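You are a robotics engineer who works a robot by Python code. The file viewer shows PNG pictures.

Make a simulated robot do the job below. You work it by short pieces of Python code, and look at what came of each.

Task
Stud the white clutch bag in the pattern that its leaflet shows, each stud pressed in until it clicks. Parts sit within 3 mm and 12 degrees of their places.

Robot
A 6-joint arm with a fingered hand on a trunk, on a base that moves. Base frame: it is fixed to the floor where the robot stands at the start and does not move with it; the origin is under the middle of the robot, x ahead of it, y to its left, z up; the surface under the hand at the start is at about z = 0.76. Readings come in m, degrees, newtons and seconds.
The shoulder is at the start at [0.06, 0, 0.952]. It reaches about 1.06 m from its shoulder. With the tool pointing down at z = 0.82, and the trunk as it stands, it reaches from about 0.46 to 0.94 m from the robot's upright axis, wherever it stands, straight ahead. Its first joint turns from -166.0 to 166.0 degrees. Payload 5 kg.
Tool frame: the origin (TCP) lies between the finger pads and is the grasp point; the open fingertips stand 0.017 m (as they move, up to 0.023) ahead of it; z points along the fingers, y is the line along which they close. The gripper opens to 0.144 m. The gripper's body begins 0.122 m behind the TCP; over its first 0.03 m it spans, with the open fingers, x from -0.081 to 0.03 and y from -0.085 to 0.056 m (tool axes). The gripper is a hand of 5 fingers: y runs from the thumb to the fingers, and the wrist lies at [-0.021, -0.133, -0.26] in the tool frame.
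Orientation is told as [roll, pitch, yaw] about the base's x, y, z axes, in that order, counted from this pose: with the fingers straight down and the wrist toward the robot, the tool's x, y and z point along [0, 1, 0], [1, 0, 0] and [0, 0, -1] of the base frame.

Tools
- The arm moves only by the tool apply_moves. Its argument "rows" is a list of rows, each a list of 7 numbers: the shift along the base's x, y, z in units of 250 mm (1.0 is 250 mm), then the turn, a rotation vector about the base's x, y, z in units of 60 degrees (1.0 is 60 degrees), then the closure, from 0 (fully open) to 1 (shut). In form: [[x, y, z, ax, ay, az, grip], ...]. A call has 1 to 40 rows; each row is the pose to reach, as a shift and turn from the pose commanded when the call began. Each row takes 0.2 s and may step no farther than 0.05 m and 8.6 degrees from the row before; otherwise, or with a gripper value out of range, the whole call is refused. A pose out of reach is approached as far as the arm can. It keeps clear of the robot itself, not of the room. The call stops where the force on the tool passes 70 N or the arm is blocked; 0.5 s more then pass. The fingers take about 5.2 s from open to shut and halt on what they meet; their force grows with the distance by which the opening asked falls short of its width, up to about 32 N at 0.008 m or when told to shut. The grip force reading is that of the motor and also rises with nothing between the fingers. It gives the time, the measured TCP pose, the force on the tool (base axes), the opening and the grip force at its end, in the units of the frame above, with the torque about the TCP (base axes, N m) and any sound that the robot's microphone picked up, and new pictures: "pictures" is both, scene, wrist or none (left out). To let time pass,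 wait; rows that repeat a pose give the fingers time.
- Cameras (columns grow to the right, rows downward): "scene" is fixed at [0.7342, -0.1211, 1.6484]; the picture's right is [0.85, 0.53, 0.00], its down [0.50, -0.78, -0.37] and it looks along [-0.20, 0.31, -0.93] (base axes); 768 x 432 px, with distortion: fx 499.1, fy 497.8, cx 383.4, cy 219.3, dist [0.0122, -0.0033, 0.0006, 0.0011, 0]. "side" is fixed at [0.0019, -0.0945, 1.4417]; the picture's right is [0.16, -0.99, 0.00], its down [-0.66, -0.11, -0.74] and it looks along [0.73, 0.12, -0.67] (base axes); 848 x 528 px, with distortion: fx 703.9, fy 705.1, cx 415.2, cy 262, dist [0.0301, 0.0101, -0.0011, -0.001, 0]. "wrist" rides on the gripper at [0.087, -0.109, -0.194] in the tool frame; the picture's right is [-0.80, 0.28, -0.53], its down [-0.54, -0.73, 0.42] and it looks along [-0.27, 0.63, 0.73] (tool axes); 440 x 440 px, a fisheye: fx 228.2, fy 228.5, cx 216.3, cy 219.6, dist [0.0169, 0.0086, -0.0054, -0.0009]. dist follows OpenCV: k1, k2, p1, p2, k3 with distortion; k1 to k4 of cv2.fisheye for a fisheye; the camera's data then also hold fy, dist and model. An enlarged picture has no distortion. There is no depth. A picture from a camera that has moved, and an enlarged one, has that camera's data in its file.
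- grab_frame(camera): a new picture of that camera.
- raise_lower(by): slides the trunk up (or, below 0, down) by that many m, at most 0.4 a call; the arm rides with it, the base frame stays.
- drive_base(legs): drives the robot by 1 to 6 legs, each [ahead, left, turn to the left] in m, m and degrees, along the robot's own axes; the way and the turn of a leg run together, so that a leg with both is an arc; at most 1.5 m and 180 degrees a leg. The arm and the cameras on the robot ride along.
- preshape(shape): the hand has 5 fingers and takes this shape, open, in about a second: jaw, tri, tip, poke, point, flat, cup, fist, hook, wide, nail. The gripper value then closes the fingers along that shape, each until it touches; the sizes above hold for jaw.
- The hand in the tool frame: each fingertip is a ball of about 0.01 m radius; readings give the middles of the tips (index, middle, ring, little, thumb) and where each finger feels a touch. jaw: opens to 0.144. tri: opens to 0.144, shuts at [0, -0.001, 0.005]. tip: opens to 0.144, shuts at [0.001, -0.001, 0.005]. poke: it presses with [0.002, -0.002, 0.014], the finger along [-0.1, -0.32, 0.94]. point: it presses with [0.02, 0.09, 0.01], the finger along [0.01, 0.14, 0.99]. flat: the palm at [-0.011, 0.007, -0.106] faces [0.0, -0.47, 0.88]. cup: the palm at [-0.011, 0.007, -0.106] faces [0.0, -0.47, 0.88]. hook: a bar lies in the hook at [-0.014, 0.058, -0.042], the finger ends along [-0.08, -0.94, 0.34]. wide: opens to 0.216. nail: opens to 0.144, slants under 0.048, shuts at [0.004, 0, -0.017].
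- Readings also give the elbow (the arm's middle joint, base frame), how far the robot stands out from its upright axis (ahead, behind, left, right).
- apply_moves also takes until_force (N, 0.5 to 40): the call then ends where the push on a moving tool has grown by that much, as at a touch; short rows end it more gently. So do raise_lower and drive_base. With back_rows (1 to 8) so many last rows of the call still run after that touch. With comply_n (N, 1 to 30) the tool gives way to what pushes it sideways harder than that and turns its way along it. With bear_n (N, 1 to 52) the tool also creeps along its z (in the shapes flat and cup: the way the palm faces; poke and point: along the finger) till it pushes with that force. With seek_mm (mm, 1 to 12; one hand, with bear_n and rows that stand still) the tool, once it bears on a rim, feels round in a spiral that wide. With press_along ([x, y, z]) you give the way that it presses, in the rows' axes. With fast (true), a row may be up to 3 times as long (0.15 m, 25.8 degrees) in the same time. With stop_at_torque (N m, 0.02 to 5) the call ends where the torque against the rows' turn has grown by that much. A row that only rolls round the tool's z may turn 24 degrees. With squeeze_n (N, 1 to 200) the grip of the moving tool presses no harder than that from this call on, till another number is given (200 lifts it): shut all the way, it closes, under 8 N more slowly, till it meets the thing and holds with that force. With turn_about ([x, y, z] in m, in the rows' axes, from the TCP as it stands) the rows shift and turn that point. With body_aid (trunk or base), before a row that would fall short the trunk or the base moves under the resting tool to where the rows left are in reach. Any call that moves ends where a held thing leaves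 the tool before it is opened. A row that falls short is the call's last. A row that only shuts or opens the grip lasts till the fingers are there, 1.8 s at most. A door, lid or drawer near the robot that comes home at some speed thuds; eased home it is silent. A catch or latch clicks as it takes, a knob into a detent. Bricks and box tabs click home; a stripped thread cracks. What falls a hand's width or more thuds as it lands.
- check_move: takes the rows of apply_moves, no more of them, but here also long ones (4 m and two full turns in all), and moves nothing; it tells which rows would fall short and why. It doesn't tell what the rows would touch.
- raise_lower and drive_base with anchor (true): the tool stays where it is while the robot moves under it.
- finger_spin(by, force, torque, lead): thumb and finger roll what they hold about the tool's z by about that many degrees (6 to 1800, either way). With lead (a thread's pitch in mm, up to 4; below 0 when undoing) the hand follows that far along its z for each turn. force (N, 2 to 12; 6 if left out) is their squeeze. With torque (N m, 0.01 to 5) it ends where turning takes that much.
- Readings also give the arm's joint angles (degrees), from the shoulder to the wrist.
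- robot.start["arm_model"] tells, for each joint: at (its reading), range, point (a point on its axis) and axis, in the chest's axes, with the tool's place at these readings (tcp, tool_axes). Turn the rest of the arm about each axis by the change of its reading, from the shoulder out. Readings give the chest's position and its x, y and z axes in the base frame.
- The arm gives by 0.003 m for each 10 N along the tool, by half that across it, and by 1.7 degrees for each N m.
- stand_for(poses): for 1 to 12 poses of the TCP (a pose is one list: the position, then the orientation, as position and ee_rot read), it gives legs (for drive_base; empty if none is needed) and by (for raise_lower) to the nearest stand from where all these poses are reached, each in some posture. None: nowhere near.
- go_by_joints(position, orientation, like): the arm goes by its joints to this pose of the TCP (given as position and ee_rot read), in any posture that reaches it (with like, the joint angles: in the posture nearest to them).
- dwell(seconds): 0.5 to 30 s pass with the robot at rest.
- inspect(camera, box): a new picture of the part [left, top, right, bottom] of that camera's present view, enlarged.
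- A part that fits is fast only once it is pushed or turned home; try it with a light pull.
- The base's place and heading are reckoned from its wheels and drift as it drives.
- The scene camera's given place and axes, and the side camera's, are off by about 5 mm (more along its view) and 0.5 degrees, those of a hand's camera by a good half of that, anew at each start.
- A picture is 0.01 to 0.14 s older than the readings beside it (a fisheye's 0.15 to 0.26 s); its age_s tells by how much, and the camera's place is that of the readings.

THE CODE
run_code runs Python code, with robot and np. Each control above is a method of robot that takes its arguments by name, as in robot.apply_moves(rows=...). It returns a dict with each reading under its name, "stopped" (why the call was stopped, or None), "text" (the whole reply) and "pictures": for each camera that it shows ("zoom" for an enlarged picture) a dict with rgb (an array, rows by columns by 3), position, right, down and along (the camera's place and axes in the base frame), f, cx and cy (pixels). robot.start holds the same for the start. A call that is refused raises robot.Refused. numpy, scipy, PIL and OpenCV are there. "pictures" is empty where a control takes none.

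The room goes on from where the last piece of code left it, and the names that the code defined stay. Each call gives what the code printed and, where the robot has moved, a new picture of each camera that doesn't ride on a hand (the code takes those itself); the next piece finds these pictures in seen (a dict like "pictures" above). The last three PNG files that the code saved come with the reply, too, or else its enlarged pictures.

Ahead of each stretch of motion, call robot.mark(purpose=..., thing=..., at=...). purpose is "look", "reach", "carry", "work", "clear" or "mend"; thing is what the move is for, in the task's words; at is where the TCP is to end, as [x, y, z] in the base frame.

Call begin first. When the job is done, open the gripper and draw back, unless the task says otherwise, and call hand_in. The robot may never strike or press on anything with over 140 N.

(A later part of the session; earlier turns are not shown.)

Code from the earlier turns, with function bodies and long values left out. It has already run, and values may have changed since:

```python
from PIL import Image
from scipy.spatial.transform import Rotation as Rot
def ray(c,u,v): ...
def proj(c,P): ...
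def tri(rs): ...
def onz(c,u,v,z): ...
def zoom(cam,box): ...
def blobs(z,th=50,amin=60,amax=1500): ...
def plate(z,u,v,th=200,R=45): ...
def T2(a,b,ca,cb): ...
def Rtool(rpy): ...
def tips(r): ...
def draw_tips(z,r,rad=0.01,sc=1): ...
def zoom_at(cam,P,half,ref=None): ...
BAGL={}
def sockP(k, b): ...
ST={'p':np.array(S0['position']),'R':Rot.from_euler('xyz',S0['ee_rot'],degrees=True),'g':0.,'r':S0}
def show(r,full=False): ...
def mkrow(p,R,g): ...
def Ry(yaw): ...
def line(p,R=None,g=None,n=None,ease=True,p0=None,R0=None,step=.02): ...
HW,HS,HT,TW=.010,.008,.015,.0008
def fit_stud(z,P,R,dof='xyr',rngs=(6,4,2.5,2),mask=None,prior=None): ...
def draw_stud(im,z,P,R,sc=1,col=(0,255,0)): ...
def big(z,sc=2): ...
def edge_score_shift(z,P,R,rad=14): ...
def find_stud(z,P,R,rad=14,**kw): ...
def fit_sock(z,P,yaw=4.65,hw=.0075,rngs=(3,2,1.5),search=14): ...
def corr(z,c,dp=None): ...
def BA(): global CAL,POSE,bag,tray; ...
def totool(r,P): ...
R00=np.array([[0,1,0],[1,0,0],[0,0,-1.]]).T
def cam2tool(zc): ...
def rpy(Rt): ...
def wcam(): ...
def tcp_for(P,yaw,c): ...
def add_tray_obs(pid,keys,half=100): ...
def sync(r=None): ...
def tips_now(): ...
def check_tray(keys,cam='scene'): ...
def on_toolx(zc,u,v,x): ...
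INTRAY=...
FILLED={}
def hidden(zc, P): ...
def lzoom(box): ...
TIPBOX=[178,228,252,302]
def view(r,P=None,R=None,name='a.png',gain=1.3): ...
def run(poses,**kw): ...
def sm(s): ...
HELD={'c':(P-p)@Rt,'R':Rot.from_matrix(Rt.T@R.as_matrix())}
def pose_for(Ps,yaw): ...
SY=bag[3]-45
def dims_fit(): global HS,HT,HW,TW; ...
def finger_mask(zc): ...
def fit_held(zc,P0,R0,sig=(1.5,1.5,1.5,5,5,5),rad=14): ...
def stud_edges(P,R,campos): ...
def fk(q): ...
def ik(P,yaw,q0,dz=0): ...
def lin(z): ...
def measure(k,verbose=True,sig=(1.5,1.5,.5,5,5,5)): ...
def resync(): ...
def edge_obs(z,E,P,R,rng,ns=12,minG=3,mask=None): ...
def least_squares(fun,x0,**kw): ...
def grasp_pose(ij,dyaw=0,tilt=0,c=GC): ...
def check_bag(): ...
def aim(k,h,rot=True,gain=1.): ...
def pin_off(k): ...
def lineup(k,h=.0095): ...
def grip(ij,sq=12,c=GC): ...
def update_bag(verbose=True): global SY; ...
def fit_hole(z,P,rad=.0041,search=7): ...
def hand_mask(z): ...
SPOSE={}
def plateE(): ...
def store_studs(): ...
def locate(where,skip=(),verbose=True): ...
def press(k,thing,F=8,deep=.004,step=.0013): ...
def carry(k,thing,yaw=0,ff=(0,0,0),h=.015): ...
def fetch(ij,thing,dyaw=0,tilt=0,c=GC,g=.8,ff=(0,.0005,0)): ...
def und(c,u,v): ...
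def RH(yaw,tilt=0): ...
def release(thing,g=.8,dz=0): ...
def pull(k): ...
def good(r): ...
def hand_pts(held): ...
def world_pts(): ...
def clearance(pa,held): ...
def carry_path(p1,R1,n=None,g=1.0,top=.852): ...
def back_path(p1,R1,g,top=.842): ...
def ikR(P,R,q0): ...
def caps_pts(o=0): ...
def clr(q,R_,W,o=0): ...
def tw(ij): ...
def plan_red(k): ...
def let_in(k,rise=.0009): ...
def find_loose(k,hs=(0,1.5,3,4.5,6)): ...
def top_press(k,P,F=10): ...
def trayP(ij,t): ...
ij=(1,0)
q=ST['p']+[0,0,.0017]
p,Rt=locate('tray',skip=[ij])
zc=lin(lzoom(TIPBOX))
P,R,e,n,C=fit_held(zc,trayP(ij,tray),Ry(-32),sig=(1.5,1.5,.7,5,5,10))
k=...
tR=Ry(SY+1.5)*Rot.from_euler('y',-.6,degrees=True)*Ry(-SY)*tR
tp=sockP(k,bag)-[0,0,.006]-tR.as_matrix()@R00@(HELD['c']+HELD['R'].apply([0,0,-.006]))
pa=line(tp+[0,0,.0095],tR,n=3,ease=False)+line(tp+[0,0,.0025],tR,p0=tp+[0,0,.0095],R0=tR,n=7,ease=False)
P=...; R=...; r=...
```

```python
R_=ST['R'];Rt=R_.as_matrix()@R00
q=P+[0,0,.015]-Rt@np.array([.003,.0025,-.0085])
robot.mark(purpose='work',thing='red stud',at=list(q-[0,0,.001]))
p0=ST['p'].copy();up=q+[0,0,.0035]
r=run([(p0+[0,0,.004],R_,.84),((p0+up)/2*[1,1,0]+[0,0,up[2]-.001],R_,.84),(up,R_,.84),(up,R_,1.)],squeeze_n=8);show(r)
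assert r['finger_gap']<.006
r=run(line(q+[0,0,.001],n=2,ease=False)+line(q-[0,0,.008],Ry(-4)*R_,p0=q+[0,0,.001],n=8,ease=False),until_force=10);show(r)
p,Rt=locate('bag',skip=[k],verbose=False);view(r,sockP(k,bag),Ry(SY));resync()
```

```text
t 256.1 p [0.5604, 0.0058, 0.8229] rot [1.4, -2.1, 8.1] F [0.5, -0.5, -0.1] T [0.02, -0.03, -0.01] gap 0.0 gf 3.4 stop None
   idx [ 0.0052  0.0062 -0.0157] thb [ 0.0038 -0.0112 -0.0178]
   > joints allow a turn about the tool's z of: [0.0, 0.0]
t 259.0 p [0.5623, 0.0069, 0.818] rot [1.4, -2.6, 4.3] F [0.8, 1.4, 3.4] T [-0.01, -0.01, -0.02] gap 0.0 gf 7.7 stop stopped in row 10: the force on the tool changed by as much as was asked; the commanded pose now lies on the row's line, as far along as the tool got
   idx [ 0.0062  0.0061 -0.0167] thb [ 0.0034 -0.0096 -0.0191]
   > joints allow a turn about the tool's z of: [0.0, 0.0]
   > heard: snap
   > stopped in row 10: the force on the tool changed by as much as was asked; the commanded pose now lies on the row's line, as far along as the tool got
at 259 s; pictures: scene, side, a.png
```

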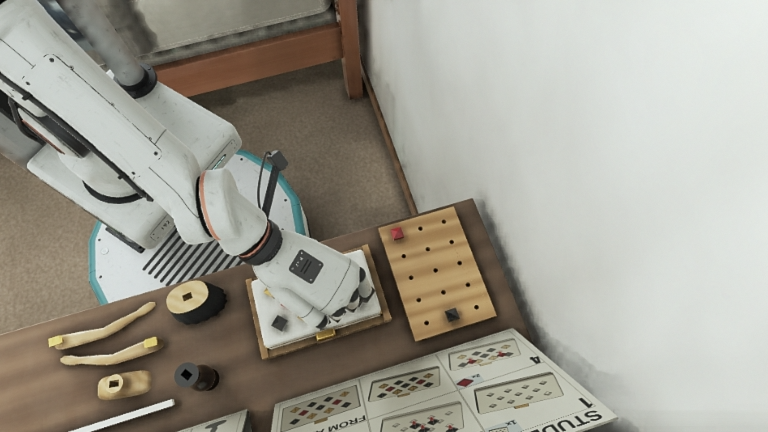

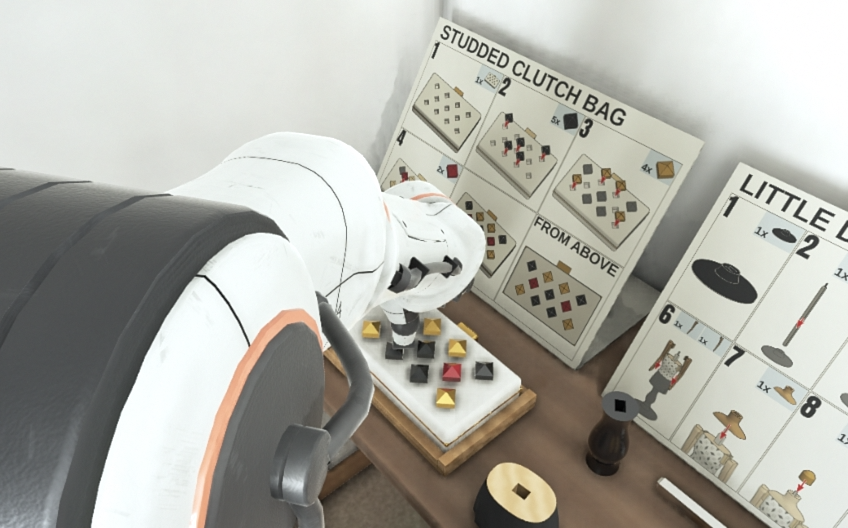

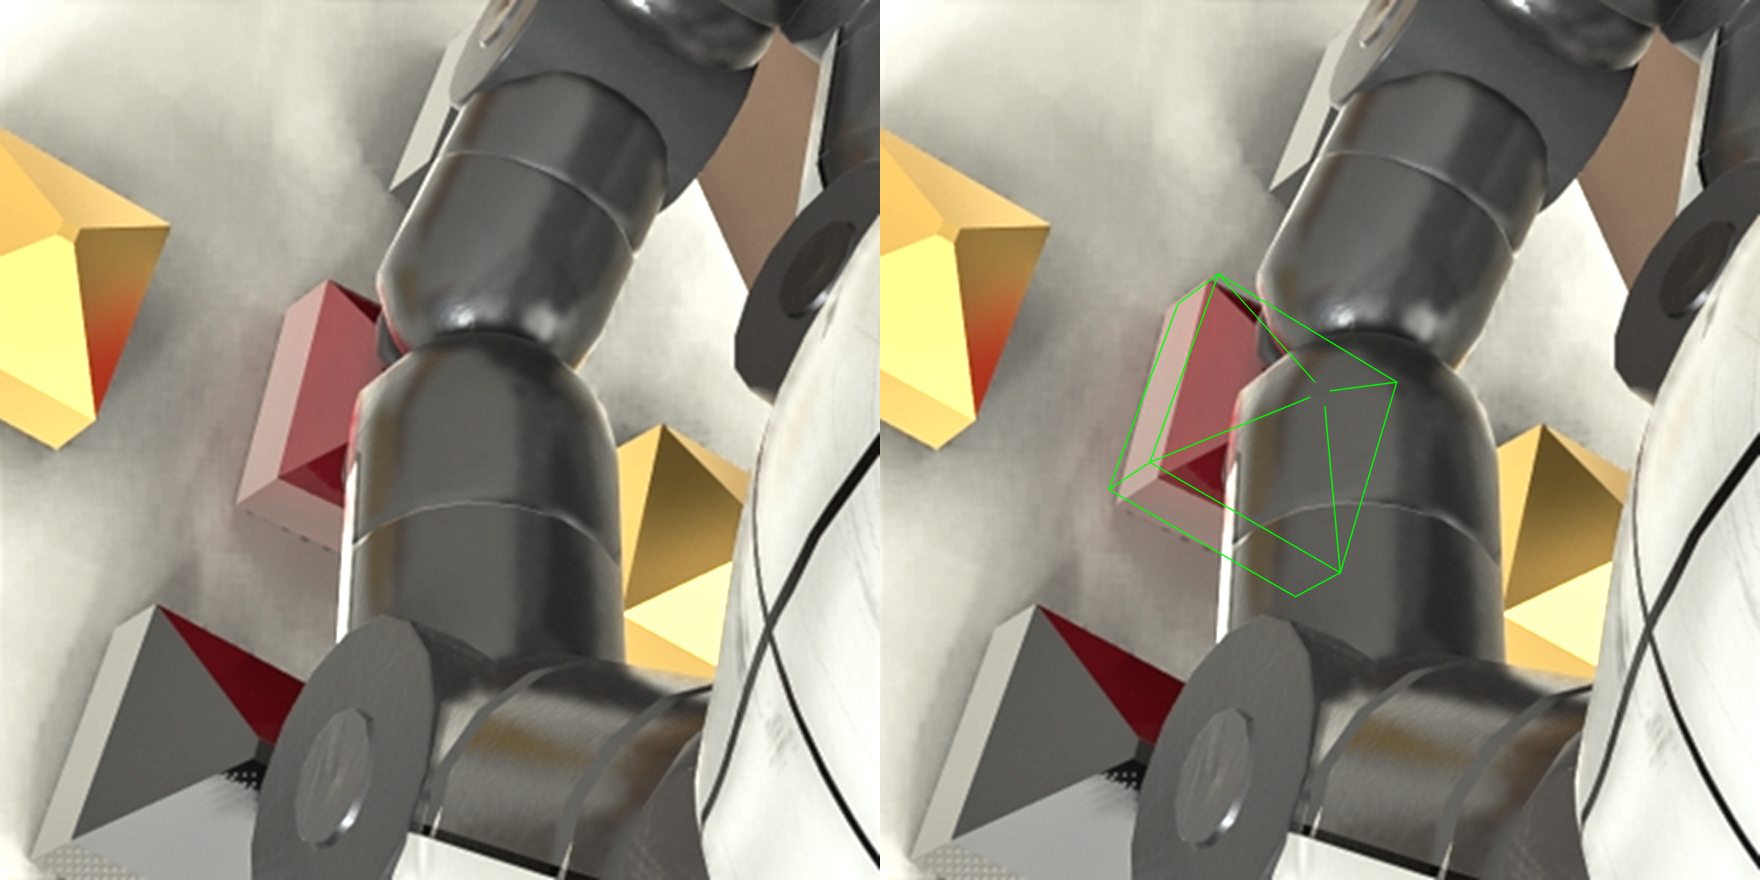

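```python
FILLED[k]='red'
end=np.array([.535,.085,1.0]);p0=ST['p'].copy()
robot.mark(purpose='clear',thing='red stud',at=list(end))
pa=[(p0+[0,0,.004],ST['R'],1.),(p0+[0,0,.013],ST['R'],1.)]
A,B=p0+[0,0,.013],p0+[0,0,.10];rv=(Ry(0)*ST['R'].inv()).as_rotvec()
for i in range(1,23):
    t=np.sin(i/22*np.pi/2);pa.append(((1-t)**2*A+2*t*(1-t)*B+t*t*end,Rot.from_rotvec(rv*t)*ST['R'],0.))
r=run(pa);show(r)
update_bag()
zs=lin(corr(zoom('side',[330,280,530,420]),CAL['side']));zn=lin(corr(zoom('scene',[245,245,395,350]),CAL['scene']))
for kk in BAGL:
    o=[find_stud(z,sockP(kk,bag),Ry(SY+(6 if kk=='M0' else 0)),rad=4) for z in(zs,zn)]
    c,e=tri([ray(z,*proj(z,x[0]+[0,0,HS])) for z,x in zip((zs,zn),o)])
    print(kk,FILLED[kk],np.round((c-[0,0,HS]-sockP(kk,bag))*1000,1),[round(float(x[1].as_euler('xyz',degrees=True)[2]-SY),1) for x in o])
print('bag moved',(bag[:2]-[.5332,-.0207])*1000,bag[3]-49.469)
Image.fromarray(zoom('side',[310,230,640,480])['rgb']).save('a.png');Image.fromarray(zn['rgb']).save('b.png')
```

```text
t 264.2 p [0.5323, 0.0849, 1.0002] rot [-0.5, 0.4, -0.1] F [-0.8, 0.4, 0.6] T [0.0, 0.01, 0.0] gap 0.1365 gf 0.0 stop None
   idx [-0.0002  0.0819  0.0035] thb [-0.0006 -0.0824  0.0029]
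   > joints allow a turn about the tool's z of: [130.0, -120.0]
bag 18 shift [ 0.18 -0.03 -0.05] res mm 0.04 0.13 [ 0.5334 -0.0214  0.8123 49.3202]
F0 black [0.  0.  0.2] [-2.1, -2.2]
N0 gold [ 0.1 -0.   0.1] [1.4, 1.3]
F1 gold [ 0.  -0.   0.1] [1.9, 1.8]
N1 black [0.  0.  0.1] [1.2, 1.0]
F2 gold [-0.  -0.   0.2] [-0.6, -0.6]
N2 black [ 0.  -0.   0.1] [-0.3, -0.3]
F3 black [-0.   0.   0.2] [0.5, 0.6]
N3 gold [ 0.  -0.   0.1] [-0.1, -0.1]
M0 red [0.  0.  0.1] [5.4, 5.4]
M1 black [-0.  -0.   0.1] [0.1, 0.1]
M2 red [-0.  -0.   0.1] [-0.3, -0.3]
bag moved [ 0.1717 -0.6848] -0.14880855638449475
at 271 s; pictures: scene, side, a.png, b.png
```

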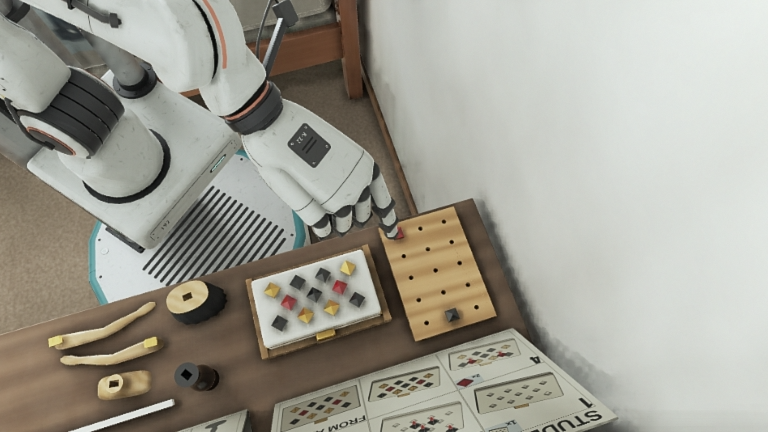

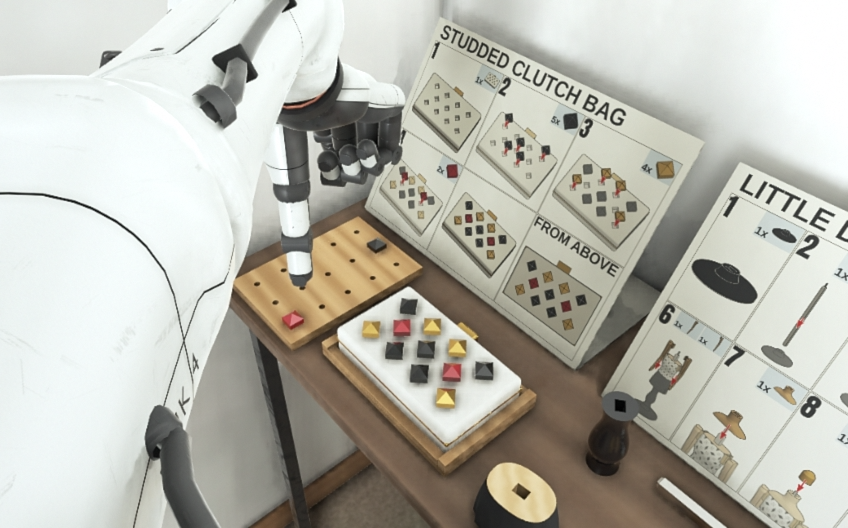

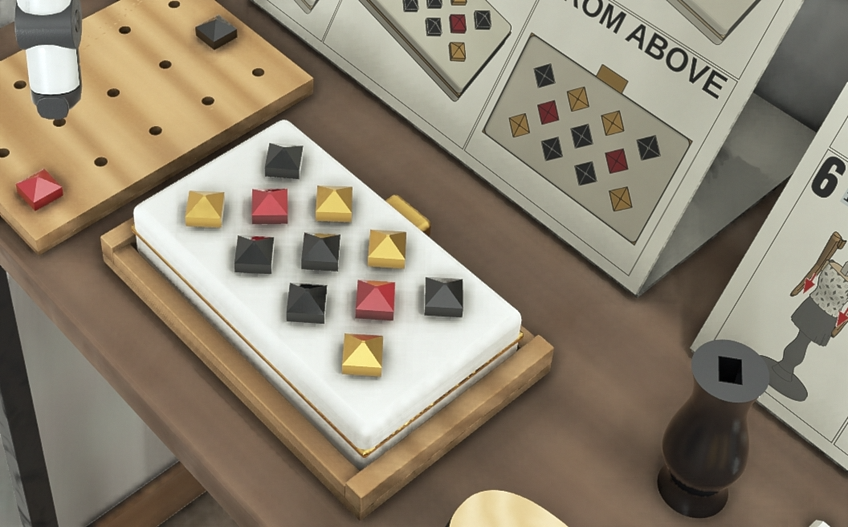

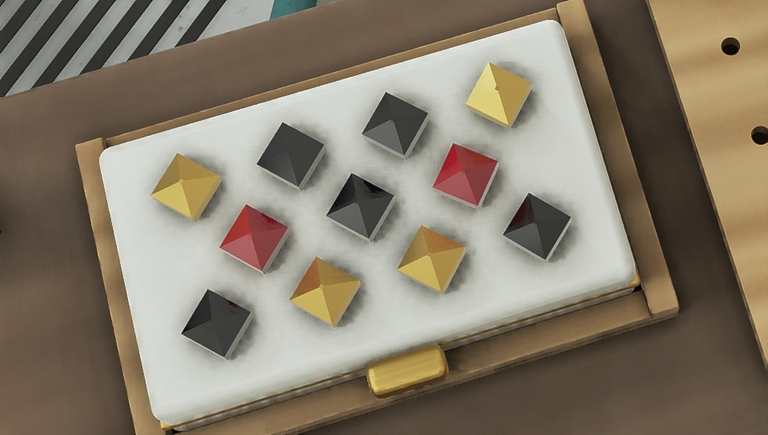

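Request:
hand_in()

```text
Handed in.
```

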